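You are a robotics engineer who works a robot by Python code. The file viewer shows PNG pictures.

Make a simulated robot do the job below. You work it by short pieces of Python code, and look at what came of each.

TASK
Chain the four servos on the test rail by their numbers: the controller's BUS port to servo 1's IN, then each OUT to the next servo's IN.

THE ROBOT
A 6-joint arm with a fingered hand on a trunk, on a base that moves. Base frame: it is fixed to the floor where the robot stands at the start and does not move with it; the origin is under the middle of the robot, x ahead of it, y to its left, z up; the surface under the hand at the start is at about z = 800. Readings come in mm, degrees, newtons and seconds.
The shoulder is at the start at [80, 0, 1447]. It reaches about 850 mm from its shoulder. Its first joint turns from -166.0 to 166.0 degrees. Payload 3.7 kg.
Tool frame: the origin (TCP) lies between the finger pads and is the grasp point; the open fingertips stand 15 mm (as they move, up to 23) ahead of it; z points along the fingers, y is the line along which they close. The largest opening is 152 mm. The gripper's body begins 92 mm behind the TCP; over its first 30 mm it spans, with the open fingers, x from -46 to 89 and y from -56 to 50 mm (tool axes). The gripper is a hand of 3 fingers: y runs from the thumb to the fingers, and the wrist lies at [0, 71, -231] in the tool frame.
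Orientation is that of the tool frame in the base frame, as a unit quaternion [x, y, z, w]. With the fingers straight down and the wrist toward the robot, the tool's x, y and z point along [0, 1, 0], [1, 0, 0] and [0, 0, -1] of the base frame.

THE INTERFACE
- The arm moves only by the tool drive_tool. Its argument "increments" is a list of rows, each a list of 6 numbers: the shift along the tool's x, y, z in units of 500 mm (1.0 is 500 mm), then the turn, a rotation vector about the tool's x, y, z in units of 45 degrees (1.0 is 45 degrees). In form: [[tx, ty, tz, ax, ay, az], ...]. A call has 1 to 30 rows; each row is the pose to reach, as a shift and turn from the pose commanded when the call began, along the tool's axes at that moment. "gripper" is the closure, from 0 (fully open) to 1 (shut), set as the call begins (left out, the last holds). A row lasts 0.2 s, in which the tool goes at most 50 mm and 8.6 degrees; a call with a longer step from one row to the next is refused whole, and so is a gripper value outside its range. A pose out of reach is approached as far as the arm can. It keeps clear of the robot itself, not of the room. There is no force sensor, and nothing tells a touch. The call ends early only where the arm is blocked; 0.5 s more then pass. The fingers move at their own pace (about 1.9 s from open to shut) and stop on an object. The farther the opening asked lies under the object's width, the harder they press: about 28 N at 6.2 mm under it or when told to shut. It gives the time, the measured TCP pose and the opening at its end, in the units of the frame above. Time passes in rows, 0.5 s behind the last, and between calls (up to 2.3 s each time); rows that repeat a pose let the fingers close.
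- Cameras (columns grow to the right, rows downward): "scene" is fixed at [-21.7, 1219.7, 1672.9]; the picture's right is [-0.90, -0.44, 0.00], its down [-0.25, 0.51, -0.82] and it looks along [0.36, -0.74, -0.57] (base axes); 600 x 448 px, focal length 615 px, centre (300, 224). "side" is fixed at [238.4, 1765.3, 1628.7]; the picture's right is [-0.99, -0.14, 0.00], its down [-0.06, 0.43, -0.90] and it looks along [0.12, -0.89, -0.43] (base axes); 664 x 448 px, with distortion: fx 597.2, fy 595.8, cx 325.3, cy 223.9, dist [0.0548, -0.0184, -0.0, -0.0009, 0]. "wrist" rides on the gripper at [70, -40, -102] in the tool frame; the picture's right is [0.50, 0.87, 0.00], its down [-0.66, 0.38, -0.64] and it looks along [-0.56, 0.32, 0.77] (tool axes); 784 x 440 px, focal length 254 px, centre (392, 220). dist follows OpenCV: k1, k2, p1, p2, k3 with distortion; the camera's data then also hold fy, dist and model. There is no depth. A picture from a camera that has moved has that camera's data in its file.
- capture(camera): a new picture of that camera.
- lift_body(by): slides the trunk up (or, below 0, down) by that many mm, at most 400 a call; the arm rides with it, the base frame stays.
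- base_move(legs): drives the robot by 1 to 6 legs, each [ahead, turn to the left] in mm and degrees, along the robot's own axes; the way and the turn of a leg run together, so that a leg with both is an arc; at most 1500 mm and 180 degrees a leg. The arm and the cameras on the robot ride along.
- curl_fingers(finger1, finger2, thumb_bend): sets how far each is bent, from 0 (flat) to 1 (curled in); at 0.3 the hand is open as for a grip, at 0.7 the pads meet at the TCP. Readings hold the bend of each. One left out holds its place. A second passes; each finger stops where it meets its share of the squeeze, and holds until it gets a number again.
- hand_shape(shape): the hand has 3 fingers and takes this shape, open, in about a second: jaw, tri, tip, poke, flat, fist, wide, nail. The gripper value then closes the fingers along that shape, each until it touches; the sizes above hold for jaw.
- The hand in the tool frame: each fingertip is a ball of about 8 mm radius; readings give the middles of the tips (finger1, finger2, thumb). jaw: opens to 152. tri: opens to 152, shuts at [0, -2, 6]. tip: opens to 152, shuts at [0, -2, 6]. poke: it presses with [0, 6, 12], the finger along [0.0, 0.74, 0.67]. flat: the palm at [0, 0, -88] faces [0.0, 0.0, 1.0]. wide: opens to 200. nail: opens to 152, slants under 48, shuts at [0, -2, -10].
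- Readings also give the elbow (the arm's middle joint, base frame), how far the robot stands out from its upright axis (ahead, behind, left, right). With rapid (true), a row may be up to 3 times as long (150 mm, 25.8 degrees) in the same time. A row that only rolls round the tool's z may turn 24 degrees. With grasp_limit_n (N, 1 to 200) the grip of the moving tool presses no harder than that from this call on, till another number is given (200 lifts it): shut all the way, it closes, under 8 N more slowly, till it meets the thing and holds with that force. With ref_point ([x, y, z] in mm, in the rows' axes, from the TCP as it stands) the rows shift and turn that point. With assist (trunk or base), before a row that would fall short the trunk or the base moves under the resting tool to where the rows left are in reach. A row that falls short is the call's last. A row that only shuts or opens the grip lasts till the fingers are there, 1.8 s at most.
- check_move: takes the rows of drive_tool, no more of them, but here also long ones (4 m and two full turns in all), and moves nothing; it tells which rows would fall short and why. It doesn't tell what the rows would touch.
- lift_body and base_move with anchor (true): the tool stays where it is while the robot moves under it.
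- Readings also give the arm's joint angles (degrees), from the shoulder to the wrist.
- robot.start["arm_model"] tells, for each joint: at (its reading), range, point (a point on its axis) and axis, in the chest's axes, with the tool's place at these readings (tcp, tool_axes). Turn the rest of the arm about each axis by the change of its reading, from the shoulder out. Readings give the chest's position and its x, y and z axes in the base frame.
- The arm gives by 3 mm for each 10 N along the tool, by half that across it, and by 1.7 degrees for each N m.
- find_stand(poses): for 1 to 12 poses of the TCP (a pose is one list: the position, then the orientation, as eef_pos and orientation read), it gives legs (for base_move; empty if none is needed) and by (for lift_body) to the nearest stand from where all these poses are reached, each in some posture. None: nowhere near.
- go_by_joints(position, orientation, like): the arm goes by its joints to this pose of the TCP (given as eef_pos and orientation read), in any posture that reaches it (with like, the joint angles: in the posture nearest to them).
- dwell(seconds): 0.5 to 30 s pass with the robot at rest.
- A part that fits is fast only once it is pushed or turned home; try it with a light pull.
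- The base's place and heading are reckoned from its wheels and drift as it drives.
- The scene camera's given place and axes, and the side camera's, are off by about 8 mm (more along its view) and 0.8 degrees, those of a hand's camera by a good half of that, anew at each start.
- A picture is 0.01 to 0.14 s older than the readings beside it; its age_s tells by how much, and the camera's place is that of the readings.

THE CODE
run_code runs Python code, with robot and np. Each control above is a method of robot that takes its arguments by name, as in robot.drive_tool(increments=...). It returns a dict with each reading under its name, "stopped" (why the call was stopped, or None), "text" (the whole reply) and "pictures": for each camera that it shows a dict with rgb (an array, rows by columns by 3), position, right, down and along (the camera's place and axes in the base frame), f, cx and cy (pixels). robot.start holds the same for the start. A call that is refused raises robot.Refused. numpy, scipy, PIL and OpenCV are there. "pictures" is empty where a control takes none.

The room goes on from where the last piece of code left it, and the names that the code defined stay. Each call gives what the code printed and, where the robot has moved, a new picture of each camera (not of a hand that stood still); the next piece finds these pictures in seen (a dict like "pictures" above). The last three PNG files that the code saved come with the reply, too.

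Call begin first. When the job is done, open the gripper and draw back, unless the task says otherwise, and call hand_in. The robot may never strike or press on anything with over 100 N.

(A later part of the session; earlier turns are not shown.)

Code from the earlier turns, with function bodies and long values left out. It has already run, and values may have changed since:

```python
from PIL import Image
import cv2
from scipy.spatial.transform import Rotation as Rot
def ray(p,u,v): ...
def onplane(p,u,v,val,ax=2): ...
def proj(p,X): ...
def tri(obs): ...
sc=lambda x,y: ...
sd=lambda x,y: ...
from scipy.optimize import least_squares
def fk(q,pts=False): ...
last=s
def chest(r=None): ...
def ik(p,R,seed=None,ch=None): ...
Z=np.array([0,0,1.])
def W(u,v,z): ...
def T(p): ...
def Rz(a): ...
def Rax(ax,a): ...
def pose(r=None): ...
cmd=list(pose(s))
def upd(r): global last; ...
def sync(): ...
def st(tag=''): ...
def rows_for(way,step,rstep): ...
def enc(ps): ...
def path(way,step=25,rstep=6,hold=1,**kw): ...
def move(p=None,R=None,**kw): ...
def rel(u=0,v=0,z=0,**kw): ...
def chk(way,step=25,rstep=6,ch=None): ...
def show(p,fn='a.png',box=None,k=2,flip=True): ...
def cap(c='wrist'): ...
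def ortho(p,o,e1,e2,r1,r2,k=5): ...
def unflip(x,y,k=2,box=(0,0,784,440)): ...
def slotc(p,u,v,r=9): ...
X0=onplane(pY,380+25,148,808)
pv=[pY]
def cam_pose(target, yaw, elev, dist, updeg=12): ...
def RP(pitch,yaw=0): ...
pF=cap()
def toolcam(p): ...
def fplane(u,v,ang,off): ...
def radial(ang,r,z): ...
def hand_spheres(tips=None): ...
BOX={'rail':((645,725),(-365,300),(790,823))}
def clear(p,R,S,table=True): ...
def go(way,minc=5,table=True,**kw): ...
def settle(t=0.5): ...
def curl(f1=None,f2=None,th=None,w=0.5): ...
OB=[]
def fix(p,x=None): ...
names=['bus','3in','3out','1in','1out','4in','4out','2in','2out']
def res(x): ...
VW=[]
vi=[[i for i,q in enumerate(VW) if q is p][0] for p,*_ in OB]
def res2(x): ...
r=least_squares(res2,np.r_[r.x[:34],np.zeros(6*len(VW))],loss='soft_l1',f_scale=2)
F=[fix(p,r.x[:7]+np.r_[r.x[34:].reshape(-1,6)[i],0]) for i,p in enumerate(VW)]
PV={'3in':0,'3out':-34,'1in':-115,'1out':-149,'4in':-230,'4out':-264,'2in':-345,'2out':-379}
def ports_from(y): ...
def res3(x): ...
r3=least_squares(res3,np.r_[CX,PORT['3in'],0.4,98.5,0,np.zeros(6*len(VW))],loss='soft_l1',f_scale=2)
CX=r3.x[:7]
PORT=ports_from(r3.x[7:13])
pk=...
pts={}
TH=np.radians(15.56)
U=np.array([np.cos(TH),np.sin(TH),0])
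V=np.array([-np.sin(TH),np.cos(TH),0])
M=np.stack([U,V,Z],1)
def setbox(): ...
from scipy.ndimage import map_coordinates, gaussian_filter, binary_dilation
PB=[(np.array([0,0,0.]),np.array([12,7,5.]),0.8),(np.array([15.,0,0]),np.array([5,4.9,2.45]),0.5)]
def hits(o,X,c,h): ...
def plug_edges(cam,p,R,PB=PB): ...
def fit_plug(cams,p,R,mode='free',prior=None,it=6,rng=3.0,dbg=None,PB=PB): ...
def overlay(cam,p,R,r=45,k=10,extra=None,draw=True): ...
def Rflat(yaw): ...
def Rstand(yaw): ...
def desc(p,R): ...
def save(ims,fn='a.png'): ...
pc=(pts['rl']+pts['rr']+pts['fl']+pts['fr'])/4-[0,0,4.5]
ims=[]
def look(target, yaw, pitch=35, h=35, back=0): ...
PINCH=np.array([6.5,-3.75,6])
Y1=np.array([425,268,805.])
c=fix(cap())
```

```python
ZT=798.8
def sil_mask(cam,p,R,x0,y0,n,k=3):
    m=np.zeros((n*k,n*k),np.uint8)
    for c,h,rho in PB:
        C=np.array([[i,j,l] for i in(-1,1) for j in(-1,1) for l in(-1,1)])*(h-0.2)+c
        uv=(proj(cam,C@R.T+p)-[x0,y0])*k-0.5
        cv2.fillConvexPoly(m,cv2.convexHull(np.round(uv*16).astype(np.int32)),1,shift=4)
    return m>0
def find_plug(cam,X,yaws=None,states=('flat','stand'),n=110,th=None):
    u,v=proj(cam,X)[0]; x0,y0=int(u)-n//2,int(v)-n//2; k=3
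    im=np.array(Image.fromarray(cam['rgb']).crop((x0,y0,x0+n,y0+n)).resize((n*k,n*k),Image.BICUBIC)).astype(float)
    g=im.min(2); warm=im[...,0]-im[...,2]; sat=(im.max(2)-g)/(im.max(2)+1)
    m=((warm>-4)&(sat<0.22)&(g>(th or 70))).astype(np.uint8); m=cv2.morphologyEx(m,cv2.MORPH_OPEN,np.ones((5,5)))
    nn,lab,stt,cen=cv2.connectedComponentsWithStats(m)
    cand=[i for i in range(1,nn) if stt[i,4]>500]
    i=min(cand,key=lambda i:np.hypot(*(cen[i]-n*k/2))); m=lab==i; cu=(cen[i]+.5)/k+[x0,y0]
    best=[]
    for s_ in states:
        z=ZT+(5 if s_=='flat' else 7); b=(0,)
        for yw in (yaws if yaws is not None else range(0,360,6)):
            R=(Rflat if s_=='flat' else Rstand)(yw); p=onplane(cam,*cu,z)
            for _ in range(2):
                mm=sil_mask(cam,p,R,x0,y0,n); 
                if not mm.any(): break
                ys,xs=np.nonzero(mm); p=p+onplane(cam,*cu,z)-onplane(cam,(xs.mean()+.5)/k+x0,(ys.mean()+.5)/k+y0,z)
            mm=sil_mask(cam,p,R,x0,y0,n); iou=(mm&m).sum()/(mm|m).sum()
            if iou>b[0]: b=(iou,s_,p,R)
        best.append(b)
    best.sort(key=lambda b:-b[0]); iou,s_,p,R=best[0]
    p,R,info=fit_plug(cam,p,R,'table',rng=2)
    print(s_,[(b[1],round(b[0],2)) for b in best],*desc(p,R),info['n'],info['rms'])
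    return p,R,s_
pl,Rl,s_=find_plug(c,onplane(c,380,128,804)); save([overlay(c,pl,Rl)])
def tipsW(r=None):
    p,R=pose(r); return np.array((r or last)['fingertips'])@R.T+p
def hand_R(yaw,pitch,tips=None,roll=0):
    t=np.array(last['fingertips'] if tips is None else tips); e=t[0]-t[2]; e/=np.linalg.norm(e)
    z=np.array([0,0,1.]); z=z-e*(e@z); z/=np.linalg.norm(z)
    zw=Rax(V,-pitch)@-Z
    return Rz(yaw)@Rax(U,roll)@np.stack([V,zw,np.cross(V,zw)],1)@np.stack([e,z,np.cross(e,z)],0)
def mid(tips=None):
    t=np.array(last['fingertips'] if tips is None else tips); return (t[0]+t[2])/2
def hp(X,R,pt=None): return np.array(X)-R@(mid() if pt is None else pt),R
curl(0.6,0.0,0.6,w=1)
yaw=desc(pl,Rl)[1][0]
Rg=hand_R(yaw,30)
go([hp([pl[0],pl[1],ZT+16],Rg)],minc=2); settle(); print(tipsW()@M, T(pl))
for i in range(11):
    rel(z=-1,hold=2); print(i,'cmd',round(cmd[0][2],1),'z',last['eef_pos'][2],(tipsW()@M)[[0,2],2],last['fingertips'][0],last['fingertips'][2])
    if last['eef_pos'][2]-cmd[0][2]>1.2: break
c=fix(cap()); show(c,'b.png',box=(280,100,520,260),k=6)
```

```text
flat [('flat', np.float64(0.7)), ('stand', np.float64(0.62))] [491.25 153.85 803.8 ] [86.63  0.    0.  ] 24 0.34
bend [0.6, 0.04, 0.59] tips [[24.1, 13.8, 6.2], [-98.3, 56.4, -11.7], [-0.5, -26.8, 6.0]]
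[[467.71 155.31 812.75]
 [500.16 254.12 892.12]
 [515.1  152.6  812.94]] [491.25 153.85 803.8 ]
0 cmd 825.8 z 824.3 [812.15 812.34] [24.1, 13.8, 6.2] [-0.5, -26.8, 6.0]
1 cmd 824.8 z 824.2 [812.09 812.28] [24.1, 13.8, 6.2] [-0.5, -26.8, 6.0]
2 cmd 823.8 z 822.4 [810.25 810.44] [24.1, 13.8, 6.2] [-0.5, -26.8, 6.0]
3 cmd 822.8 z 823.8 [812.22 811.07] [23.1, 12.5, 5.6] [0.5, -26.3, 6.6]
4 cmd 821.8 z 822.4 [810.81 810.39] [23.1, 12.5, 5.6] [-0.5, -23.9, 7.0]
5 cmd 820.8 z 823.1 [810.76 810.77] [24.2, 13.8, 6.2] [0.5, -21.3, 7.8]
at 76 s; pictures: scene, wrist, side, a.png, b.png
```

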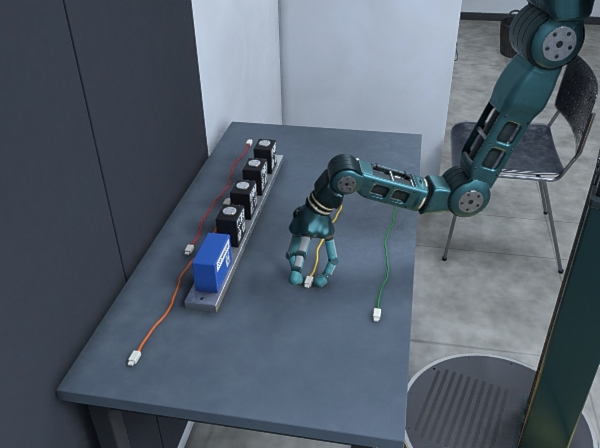

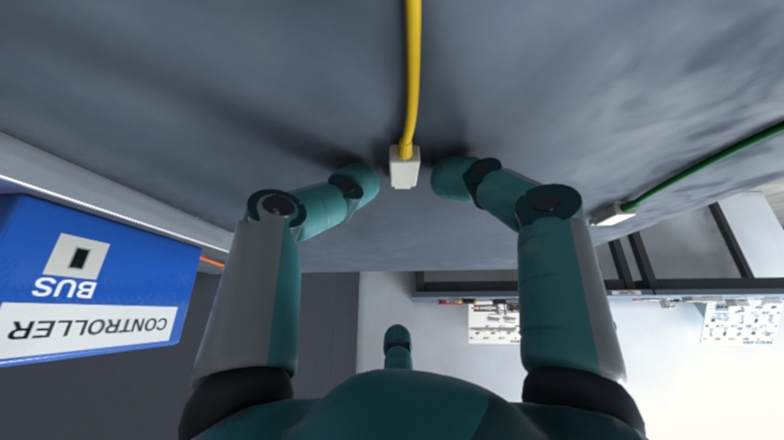

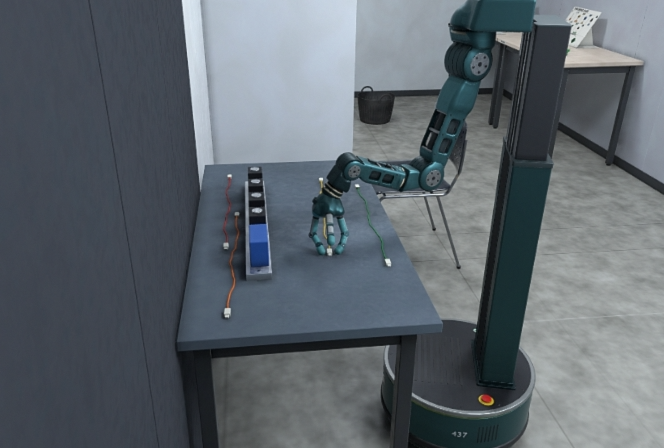

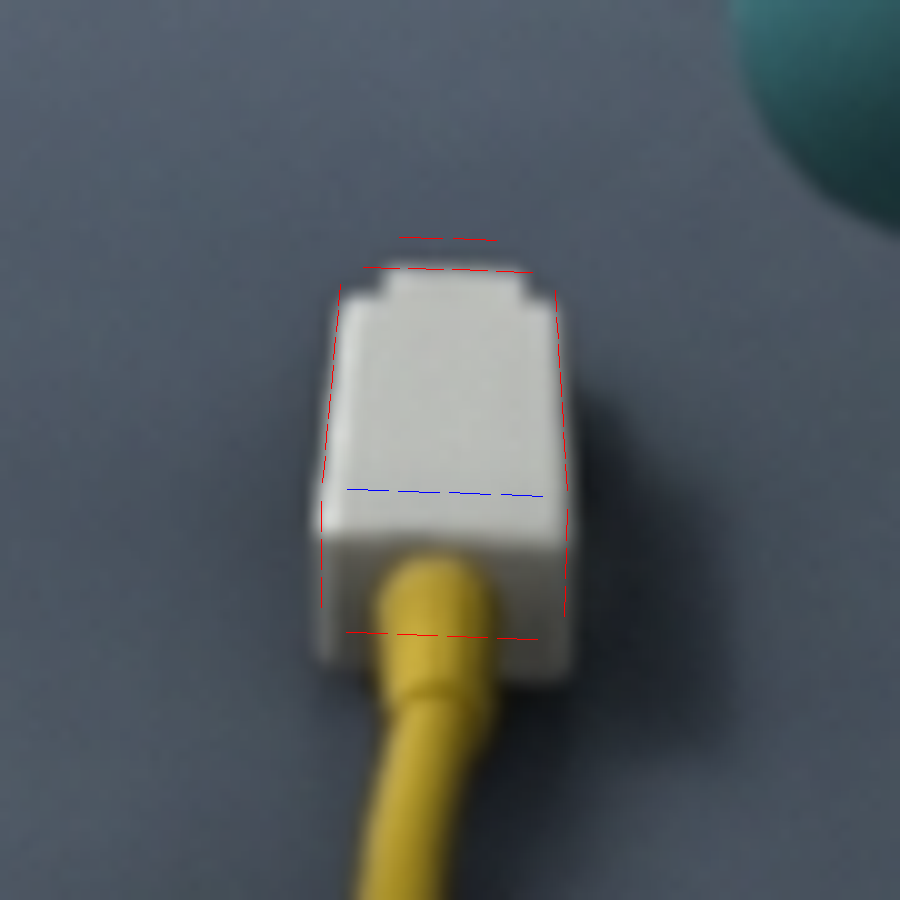

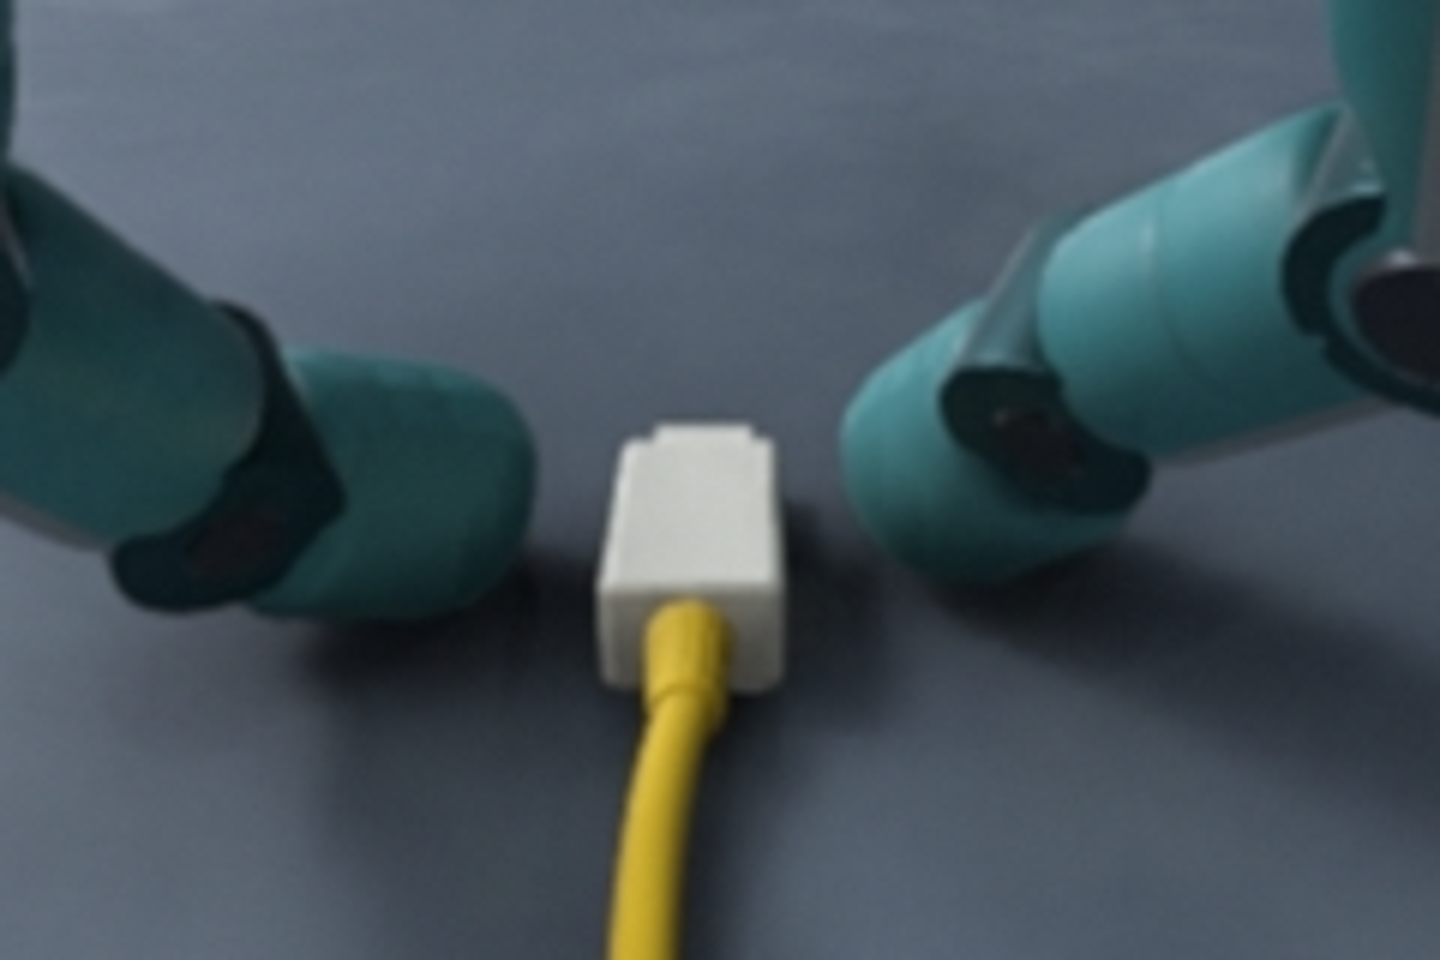

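```python
rel(z=5,hold=3); curl(0.6,0.0,0.6,w=0.6); print(tipsW()@M)
import inspect
def find_plug(cam,X,yaws=None,states=('flat','stand'),n=120,th=48,wm=-9,verbose=True):
    u,v=proj(cam,X)[0]; x0,y0=int(u)-n//2,int(v)-n//2; k=3
    im=np.array(Image.fromarray(cam['rgb']).crop((x0,y0,x0+n,y0+n)).resize((n*k,n*k),Image.BICUBIC)).astype(float)
    im=gaussian_filter(im,(1.5,1.5,0))
    g=im.min(2); warm=im[...,0]-im[...,2]; sat=(im.max(2)-g)/(im.max(2)+1)
    m=((warm>wm)&(sat<0.25)&(g>th)).astype(np.uint8); m=cv2.morphologyEx(m,cv2.MORPH_OPEN,np.ones((4,4)))
    nn,lab,stt,cen=cv2.connectedComponentsWithStats(m)
    cand=[i for i in range(1,nn) if stt[i,4]>500]
    i=min(cand,key=lambda i:np.hypot(*(cen[i]-n*k/2))); m=lab==i
    ign=(sat>0.33)&(g+im.max(2)>50)
    ys,xs=np.nonzero(m); cu=(np.array([xs.min()+xs.max(),ys.min()+ys.max()])/2+.5)/k+[x0,y0]
    def iou(p,R):
        mm=sil_mask(cam,p,R,x0,y0,n)&~ign; return (mm&m).sum()/(mm|m).sum()
    best=[]
    for s_ in states:
        z=ZT+(5 if s_=='flat' else 7); b=(0,)
        for yw in (yaws if yaws is not None else range(0,360,6)):
            R=(Rflat if s_=='flat' else Rstand)(yw); p=onplane(cam,*cu,z)
            for _ in range(2):
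                mm=sil_mask(cam,p,R,x0,y0,n)
                if not mm.any(): break
                ys,xs=np.nonzero(mm); c2=(np.array([xs.min()+xs.max(),ys.min()+ys.max()])/2+.5)/k+[x0,y0]
                p=p+onplane(cam,*cu,z)-onplane(cam,*c2,z)
            sc_=iou(p,R)
            if sc_>b[0]: b=(sc_,s_,p,R)
        best.append(b)
    best.sort(key=lambda b:-b[0]); sc_,s_,p,R=best[0]
    p,R,info=fit_plug(cam,p,R,'table',rng=2)
    if verbose: print(s_,[(b[1],round(float(b[0]),2)) for b in best],*desc(p,R),info['n'],info['rms'])
    return p,R,s_
c=fix(cap()); pl,Rl,s_=find_plug(c,pl)
a,B,info=fit_plug(c,pl,Rl); print(desc(a,B),info)
def circ(cam,X,r):
    d=X-cam['position'];d/=np.linalg.norm(d);e1=np.cross(d,cam['right']);e1/=np.linalg.norm(e1);e2=np.cross(d,e1)
    t=np.linspace(0,2*np.pi,24)[:,None]; return X+r*(np.cos(t)*e1+np.sin(t)*e2)
save([overlay(c,pl,Rl,r=70,k=7,extra=[circ(c,t,8) for t in tipsW()[[0,2]]])])
```

```text
bend [0.6, 0.04, 0.6] tips [[23.0, 12.1, 5.8], [-98.3, 56.4, -11.7], [0.8, -28.2, 5.6]]
[[469.79 155.84 813.93]
 [500.68 255.24 892.34]
 [515.58 151.47 813.05]]
flat [('flat', 0.87), ('stand', 0.75)] [491.54 150.42 803.8 ] [86.41  0.    0.  ] 29 0.31
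(array([491.48, 149.78, 804.46]), array([86.47, -1.1 ,  0.97])) {'n': 26, 'rms': 0.24, 'sd': array([0.45, 0.07, 0.27, 0.91, 0.36, 0.31])}
at 79 s; pictures: scene, wrist, side, a.png
```

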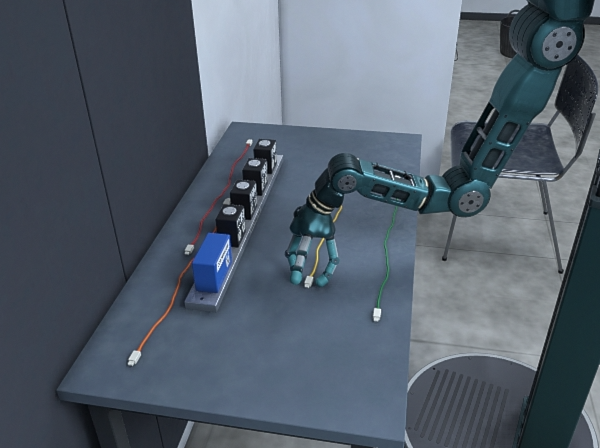

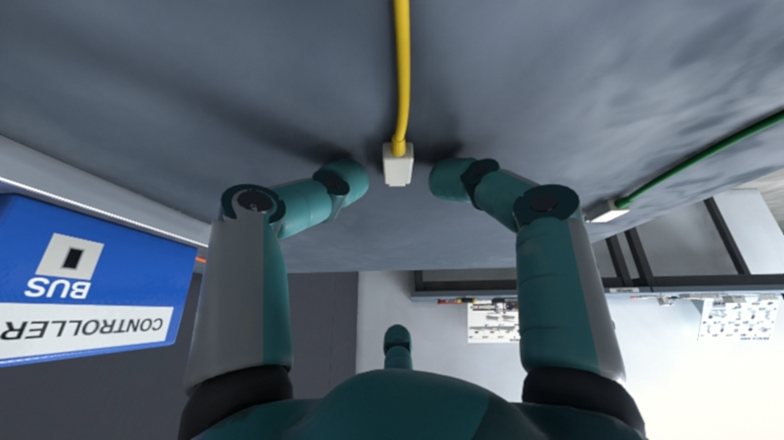

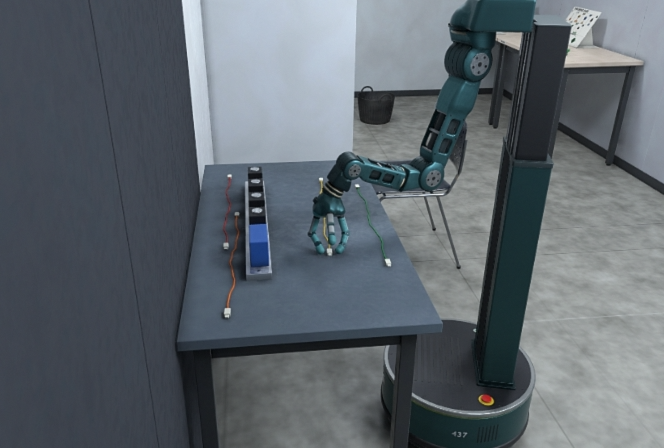

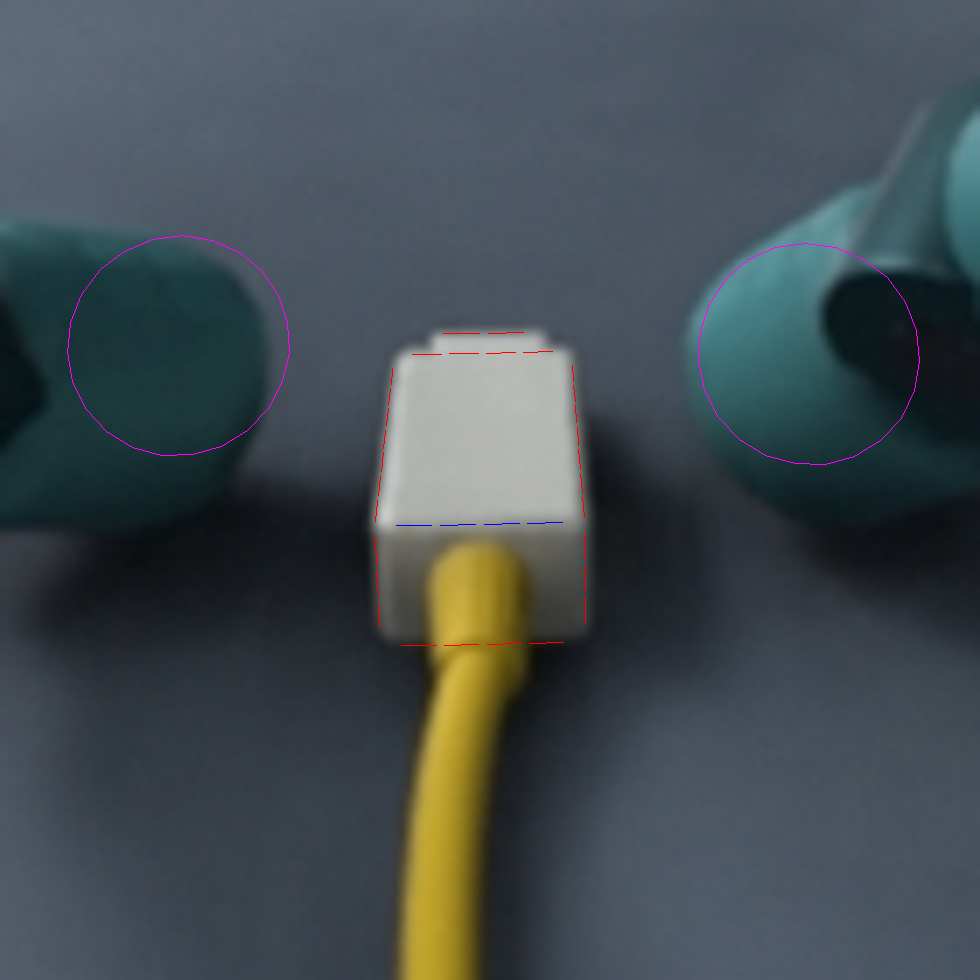

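```python
rel(z=15); curl(0.45,0.0,0.45,w=0.6)
yaw=desc(pl,Rl)[1][0]; Rg=hand_R(yaw,10); L=Rz(yaw)@V
go([hp(np.array([pl[0],pl[1],ZT+14])-L*22,Rg,np.array(last['fingertips'][2]))],minc=2); settle(); print(tipsW()@M, T(pl))
def touch(n=10,step=1,f=(0,2),thr=1.3):
    t0=np.array(last['fingertips'])
    for i in range(n):
        rel(z=-step,hold=2); t=np.array(last['fingertips']); d=np.linalg.norm(t-t0,axis=1)
        print(i,'cmd',round(cmd[0][2],1),'z',last['eef_pos'][2],'cmdtips',(t0@cmd[1].T+cmd[0])[[0,2],2],d)
        if d[list(f)].max()>thr: return True
    return False
touch()
c=fix(cap()); show(c,'b.png',box=(240,60,560,240),k=5)
```

```text
bend [0.45, 0.04, 0.41] tips [[49.1, 28.2, 5.7], [-98.3, 56.4, -11.7], [-0.2, -52.1, 4.7]]
[[419.83 155.65 812.82]
 [481.27 287.24 854.46]
 [513.88 149.84 812.94]] [491.54 150.42 803.8 ]
0 cmd 821.6 z 820.3 cmdtips [811.8 811.8] [1.79 0.   0.  ]
at 84 s; pictures: scene, wrist, side, b.png
```

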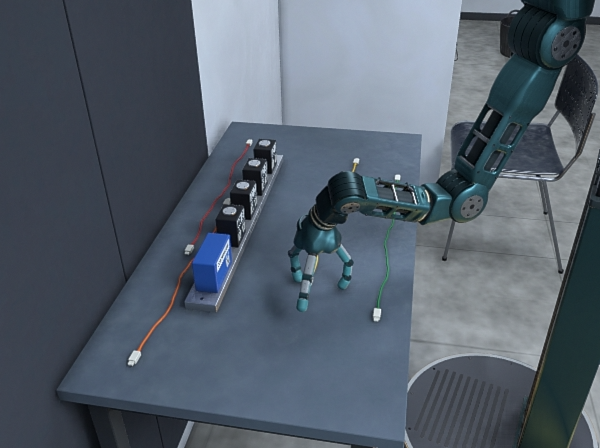

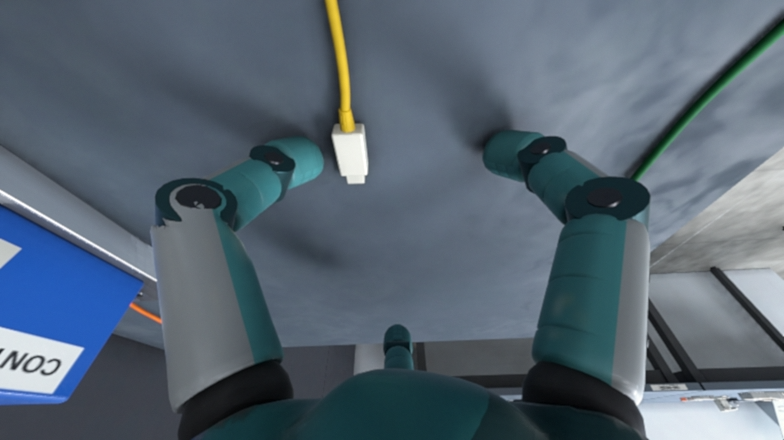

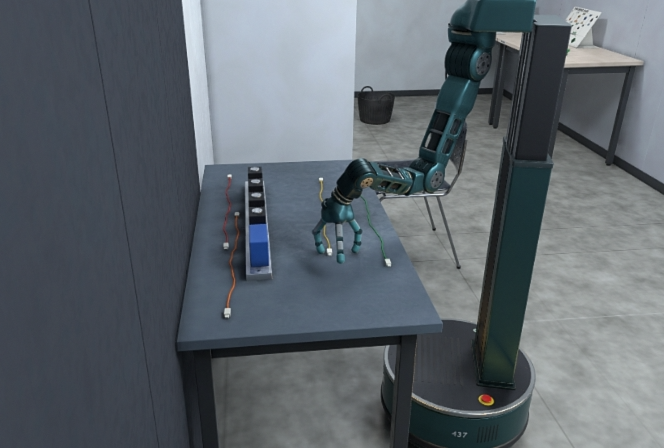

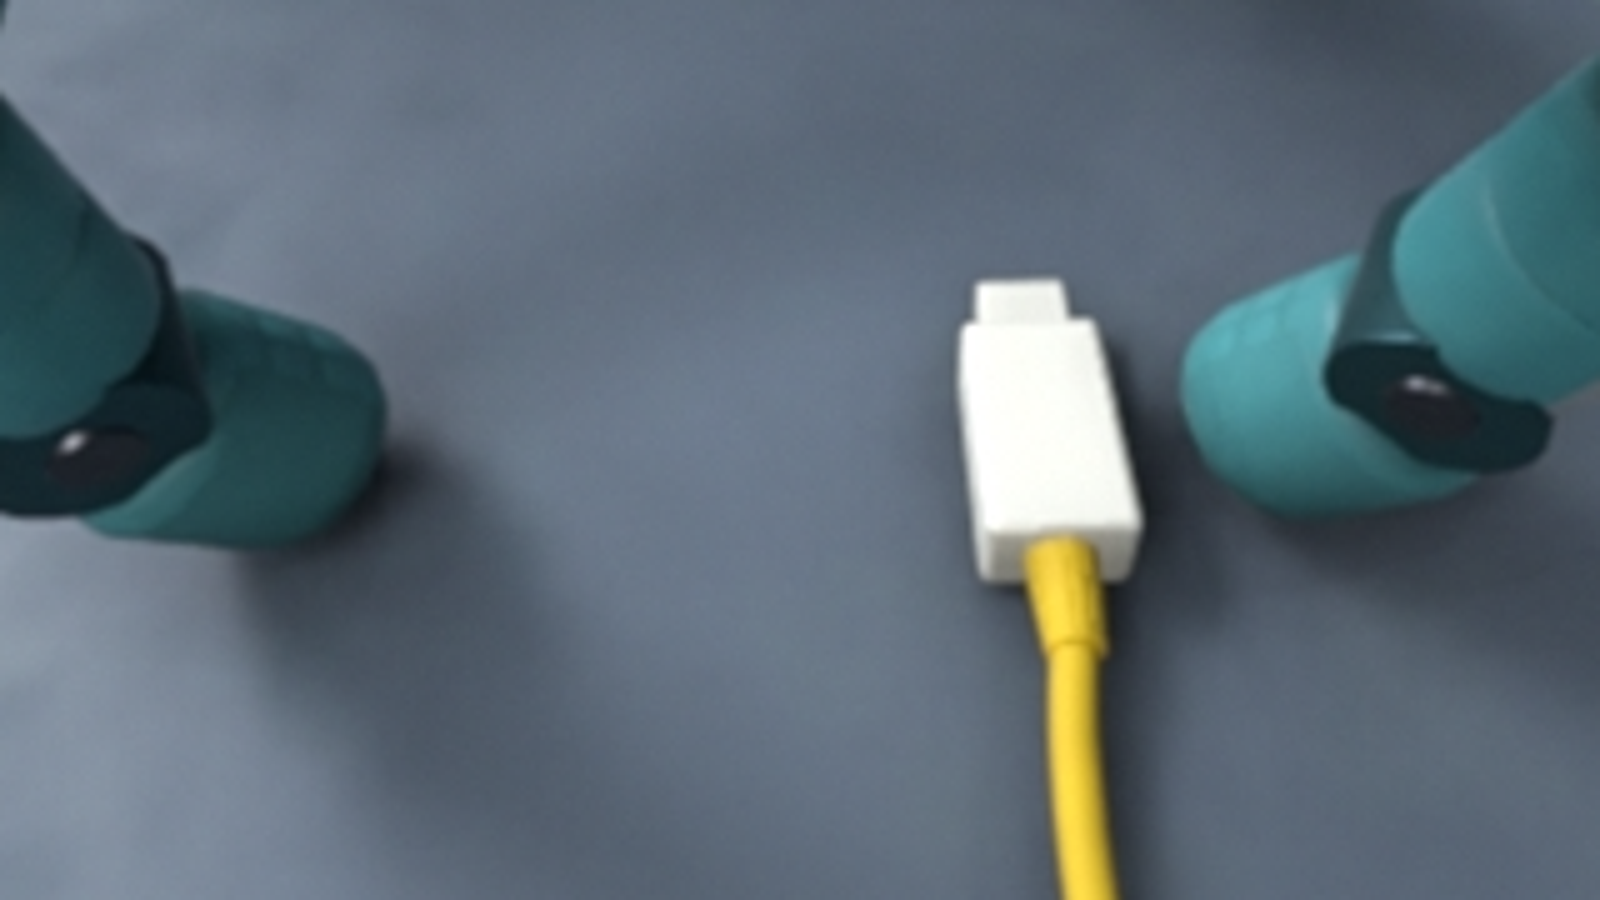

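```python
def tool_uv(X):
    return proj(TC,X)
_r=np.array([0.5,0.8660,0]);_a=np.array([-0.5550,0.3185,0.7685]);
_t=toolcam(pF); TC=fix(dict(_t,position=np.array([70,-40,-102.])))
def fshift(c0,c1,tips):
    uv=tool_uv(np.array(tips)[[0,2]])+[[38,-8],[-32,-8]]
    g0=cv2.cvtColor(c0['rgb'],cv2.COLOR_RGB2GRAY).astype(np.float32);g1=cv2.cvtColor(c1['rgb'],cv2.COLOR_RGB2GRAY).astype(np.float32)
    out=[]
    for u,v in uv.astype(int):
        t=g0[v-13:v+13,u-15:u+15]; s_=g1[v-25:v+25,u-27:u+27]
        m=cv2.matchTemplate(s_,t,cv2.TM_CCOEFF_NORMED); j,i=np.unravel_index(np.argmax(m[1:-1,1:-1]),(m.shape[0]-2,m.shape[1]-2)); j+=1;i+=1
        sub=lambda a,b,c_:0.5*(a-c_)/(a-2*b+c_-1e-9)
        out.append([i-12+sub(*m[j,i-1:i+2]),j-12+sub(*m[j-1:j+2,i])])
    return np.array(out)
def touch(n=10,step=1,f=(0,1),thr=0.7,verbose=True):
    t0=np.array(last['fingertips']); c0=cap()
    for i in range(n):
        rel(z=-step,hold=2); c1=cap(); d=fshift(c0,c1,t0)
        if verbose: print(i,'z-cmd',round(last['eef_pos'][2]-cmd[0][2],1),'cmdtips',(t0@cmd[1].T+cmd[0])[[0,2],2],d.ravel())
        if np.linalg.norm(d,axis=1)[list(f)].max()>thr: return True
    return False
rel(z=3,hold=2)
touch(n=9,f=(1,))
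c=fix(cap()); show(c,'b.png',box=(240,60,560,240),k=5)
```

```text
0 z-cmd -0.4 cmdtips [813.23 813.8 ] [-0.01  0.   -0.01  0.  ]
1 z-cmd -0.9 cmdtips [812.23 812.8 ] [-0.02 -0.   -0.01 -0.  ]
2 z-cmd -0.5 cmdtips [811.23 811.8 ] [-0.03 -0.01 -0.01 -0.01]
3 z-cmd -0.4 cmdtips [810.23 810.8 ] [-0.21 -0.04 -0.07 -0.  ]
4 z-cmd 0.3 cmdtips [809.23 809.8 ] [ 1.67 -0.34  2.28  0.72]
at 89 s; pictures: scene, wrist, side, b.png
```

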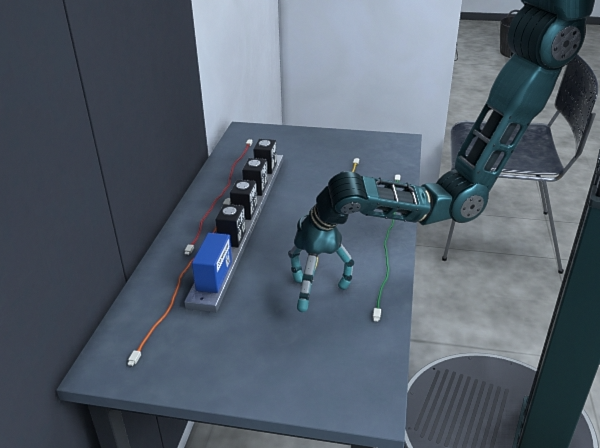

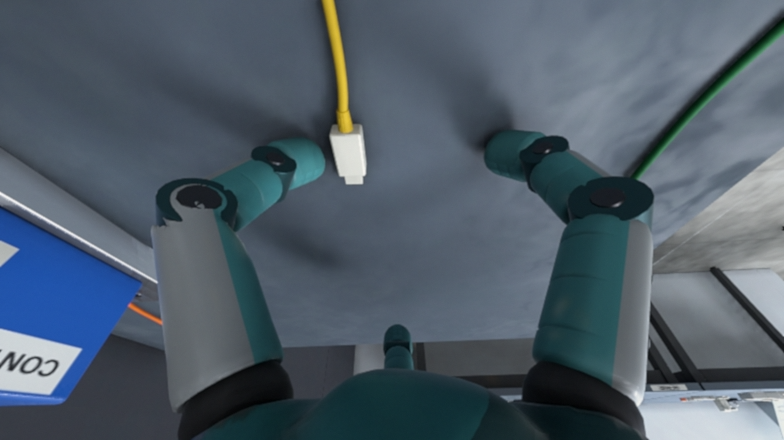

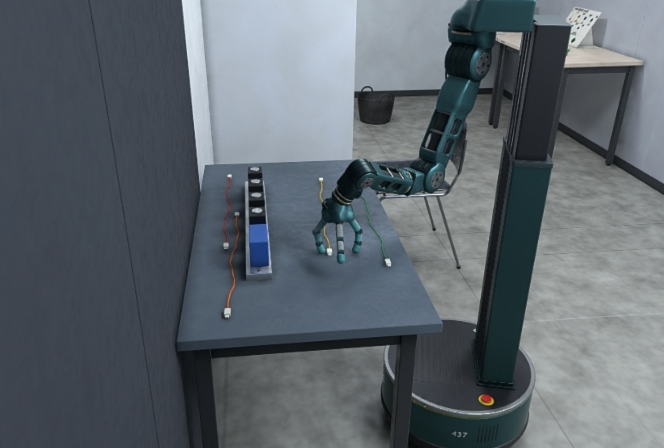

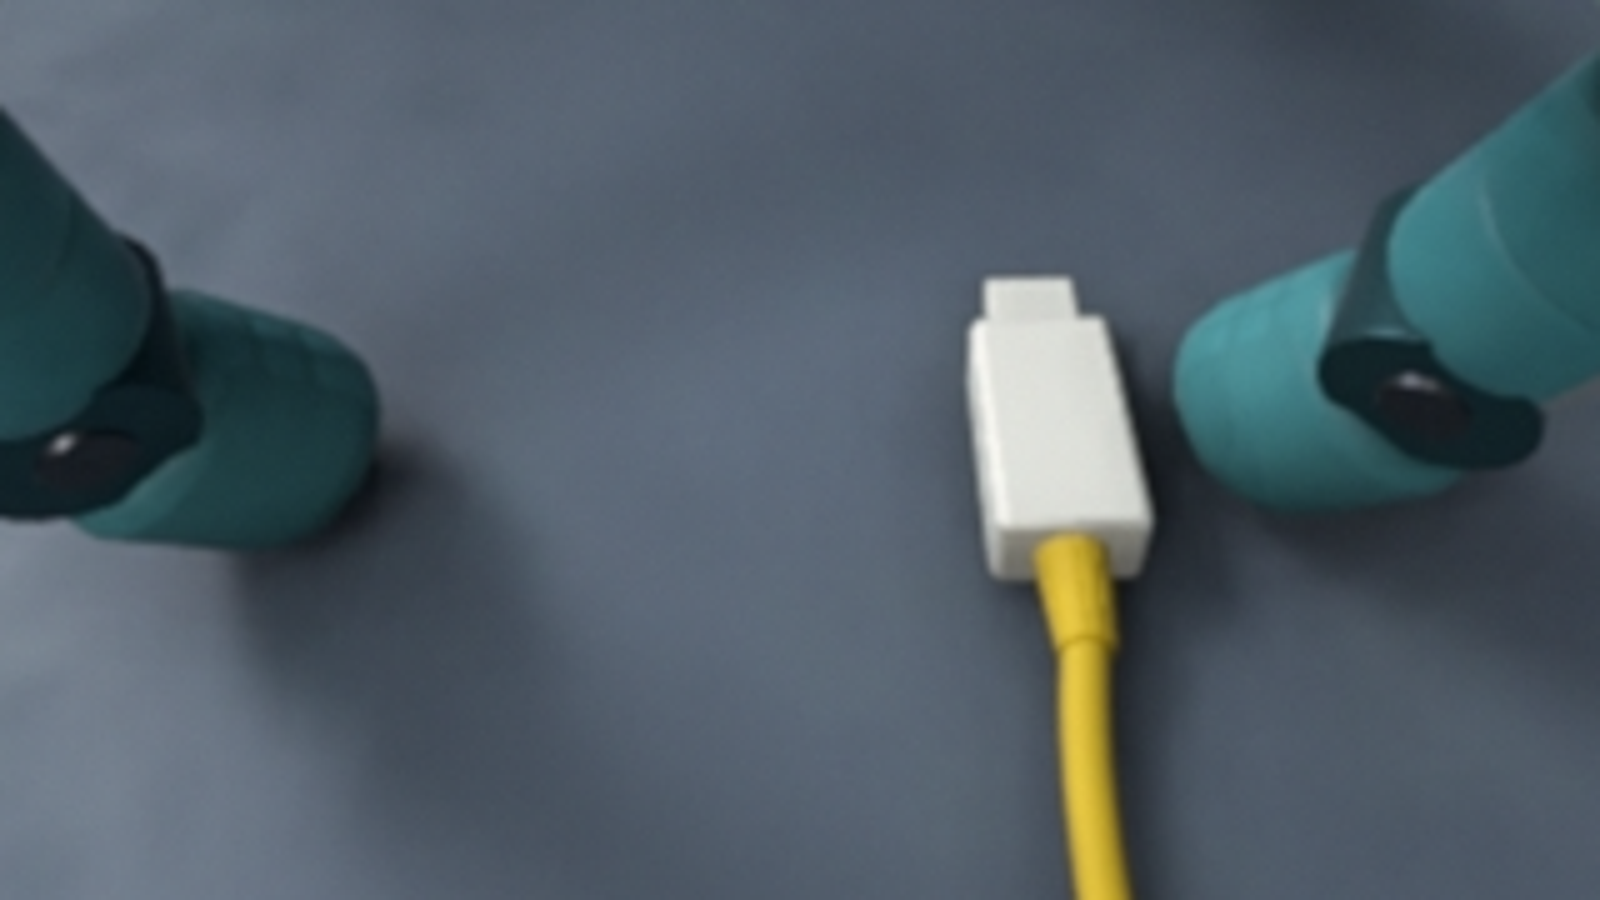

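```python
def crop(cam,X,r=45,k=4):
    u,v=proj(cam,X)[0]; x0,y0=int(u)-r,int(v)-r
    return np.array(Image.fromarray(cam['rgb']).crop((x0,y0,x0+2*r,y0+2*r)).resize((2*r*k,2*r*k),Image.BICUBIC))[::-1,::-1]
def grid(ims,n=5,fn='a.png'):
    ims=list(ims)+[ims[0]*0]*(-len(ims)%n)
    Image.fromarray(np.vstack([np.hstack(ims[i:i+n]) for i in range(0,len(ims),n)])).save(fn)
ims=[]
for dl,dz in [(0,1.2),(5,0),(2,0),(2,1.5),(2,1.5),(2,1.5),(2,1.5),(2,1.5),(2,1.5),(2,1.5)]:
    move(cmd[0]+L*dl+Z*dz,hold=0); ims.append(crop(fix(cap()),pl))
grid(ims)
```

```text
at 94 s; pictures: scene, wrist, side, a.png
```

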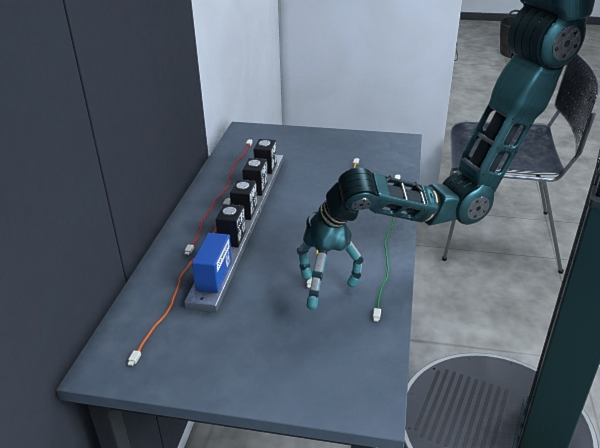

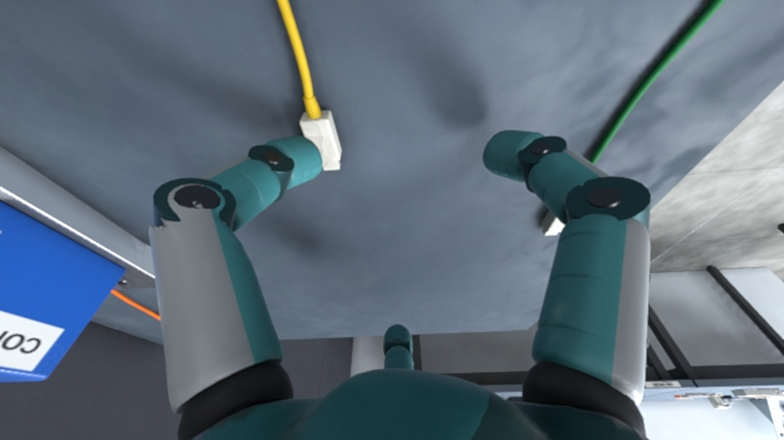

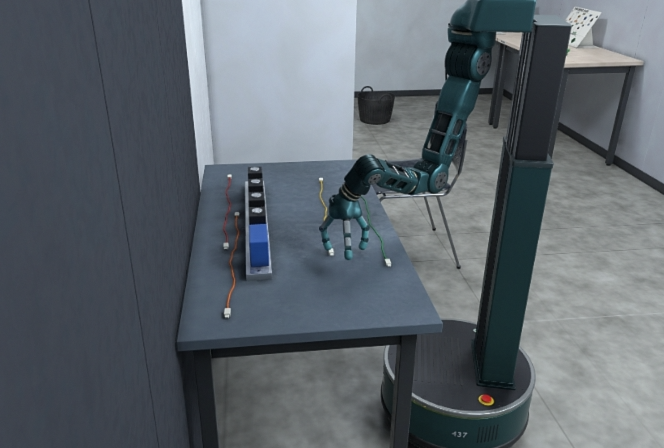

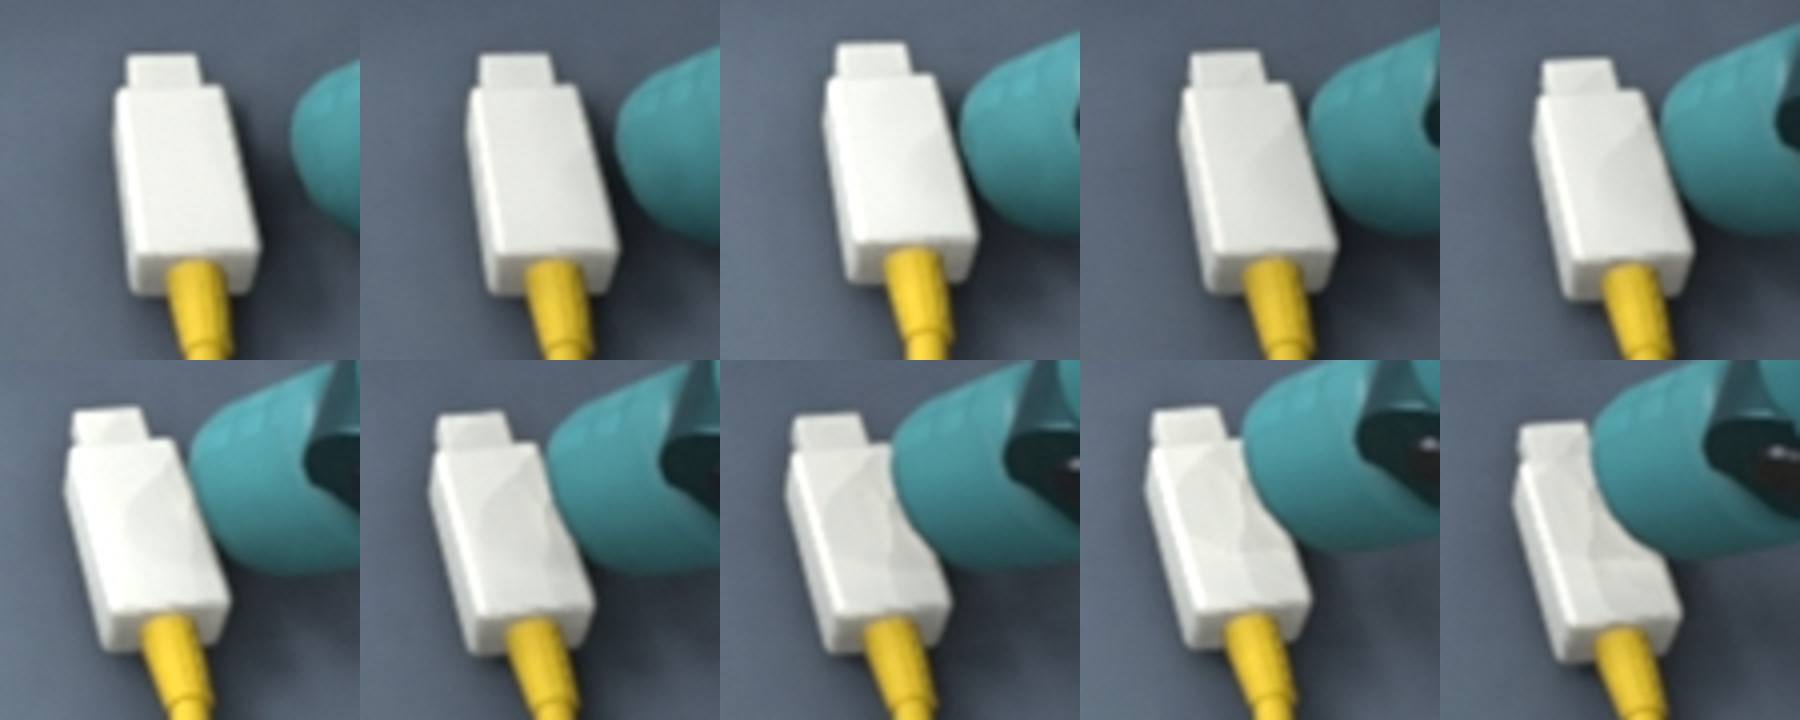

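```python
move(cmd[0]-L*17); rel(z=-10.7,hold=2)
c=fix(cap()); pl,Rl,s_=find_plug(c,pl,yaws=range(76,100,3)); print(tipsW()@M)
ims=[]
for dl,dz in [(4,0),(2,0),(2,0),(2,0),(2,1),(2,1.2),(2,1.2),(2,1.2),(2,1.2),(2,1.2)]:
    move(cmd[0]+L*dl+Z*dz,hold=0); c=fix(cap()); ims.append(crop(c,pl)); a,B,info=fit_plug(c,pl,Rl); print(tipsW()[2]@M,*desc(a,B))
grid(ims)
```

```text
flat [('flat', 0.95), ('stand', 0.78)] [486.15 150.8  803.8 ] [90.04  0.    0.  ] 33 0.21
[[414.92 156.18 811.  ]
 [476.66 287.74 852.86]
 [508.82 149.64 810.92]]
[506.96 150.78 812.22] [487.74 150.38 804.43] [89.59 -0.98 -1.24]
[504.2  150.2  811.52] [486.71 151.02 803.65] [89.83 -0.62 -0.66]
[504.1  150.95 810.02] [486.42 151.17 802.59] [89.88 -0.79 -1.31]
[501.18 150.52 810.42] [485.96 149.73 803.81] [90.56  0.28 -0.95]
[497.67 150.98 810.62] [484.52 149.22 804.83] [89.93 -4.23  7.58]
[497.6  151.42 812.18] [483.1  142.92 812.54] [86.85 -5.66 -1.15]
[494.6  150.7  813.88] [487.24 151.63 801.84] [84.49  3.67 -0.1 ]
[492.8  150.58 815.18] [485.03 155.5  793.88] [89.7   3.91 50.7 ]
[490.25 151.49 816.48] [488.98 162.63 786.51] [91.42 18.69 15.79]
[487.36 150.43 816.48] [476.26 141.12 814.5 ] [87.56 -9.5  58.37]
at 101 s; pictures: scene, wrist, side, a.png
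```

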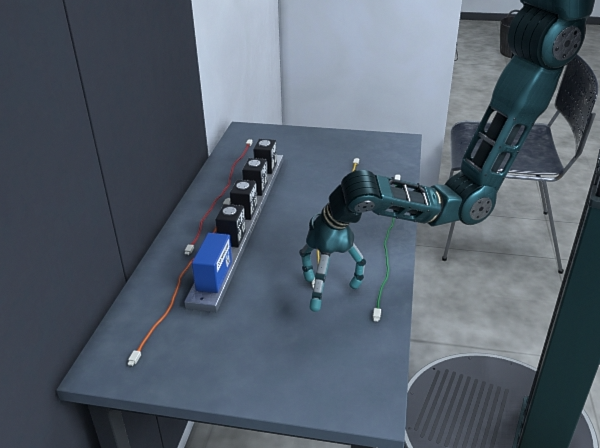

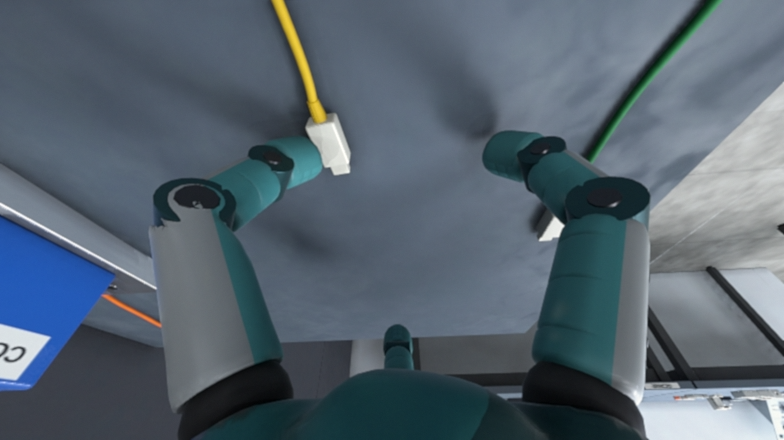

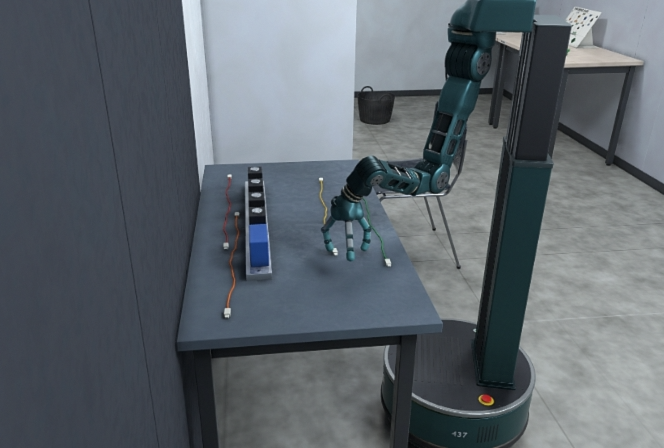

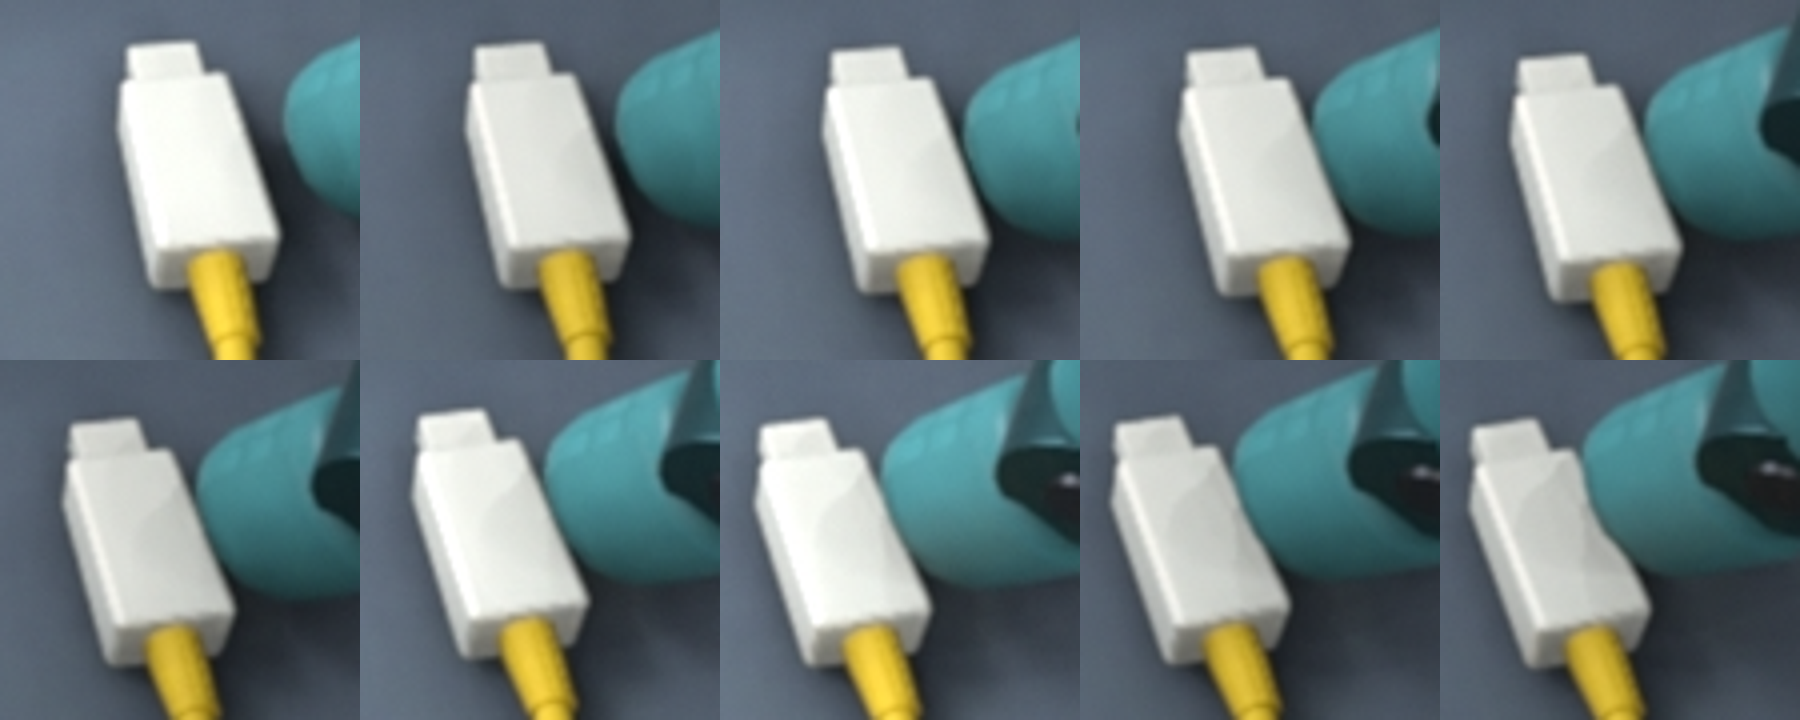

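```python
move(cmd[0]-L*8+Z*10,hold=2)
c=fix(cap()); pl,Rl,s_=find_plug(c,pl+L*7,yaws=range(76,110,3))
yaw=desc(pl,Rl)[1][0]; Rg=hand_R(yaw,10); L=Rz(yaw)@V
tt=np.array(last['fingertips'][2])
go([hp(np.array([pl[0],pl[1],824])-L*4.5,Rg,tt)],minc=2); settle(); print(tipsW()@M)
ims=[crop(fix(cap()),pl)]
touch(n=7,f=(1,),thr=1.5); ims.append(crop(fix(cap()),pl))
for dl in [2]*8:
    move(cmd[0]-L*dl,hold=0); c=fix(cap()); ims.append(crop(c,pl)); print(tipsW()[2]@M)
grid(ims)
```

```text
flat [('flat', 0.94), ('stand', 0.79)] [476.62 149.17 803.8 ] [95.01  0.    0.  ] 40 0.22
[[391.17 143.   822.63]
 [428.63 281.6  864.72]
 [483.79 150.87 823.14]]
0 z-cmd 0.1 cmdtips [823. 823.] [ 0.02  0.02 -0.03  0.01]
1 z-cmd -0.6 cmdtips [822. 822.] [ 0.01  0.02 -0.06  0.  ]
2 z-cmd -0.0 cmdtips [821. 821.] [ 0.01  0.02 -0.06  0.01]
3 z-cmd 0.1 cmdtips [820. 820.] [-0.01  0.01  3.05  1.05]
[485.27 151.66 819.99]
[487.36 151.7  819.09]
[488.38 151.95 819.82]
[488.42 151.61 819.78]
[489.46 151.72 819.15]
[493.95 153.55 819.8 ]
[493.62 153.85 818.5 ]
[495.97 153.73 820.32]
at 111 s; pictures: scene, wrist, side, a.png
```

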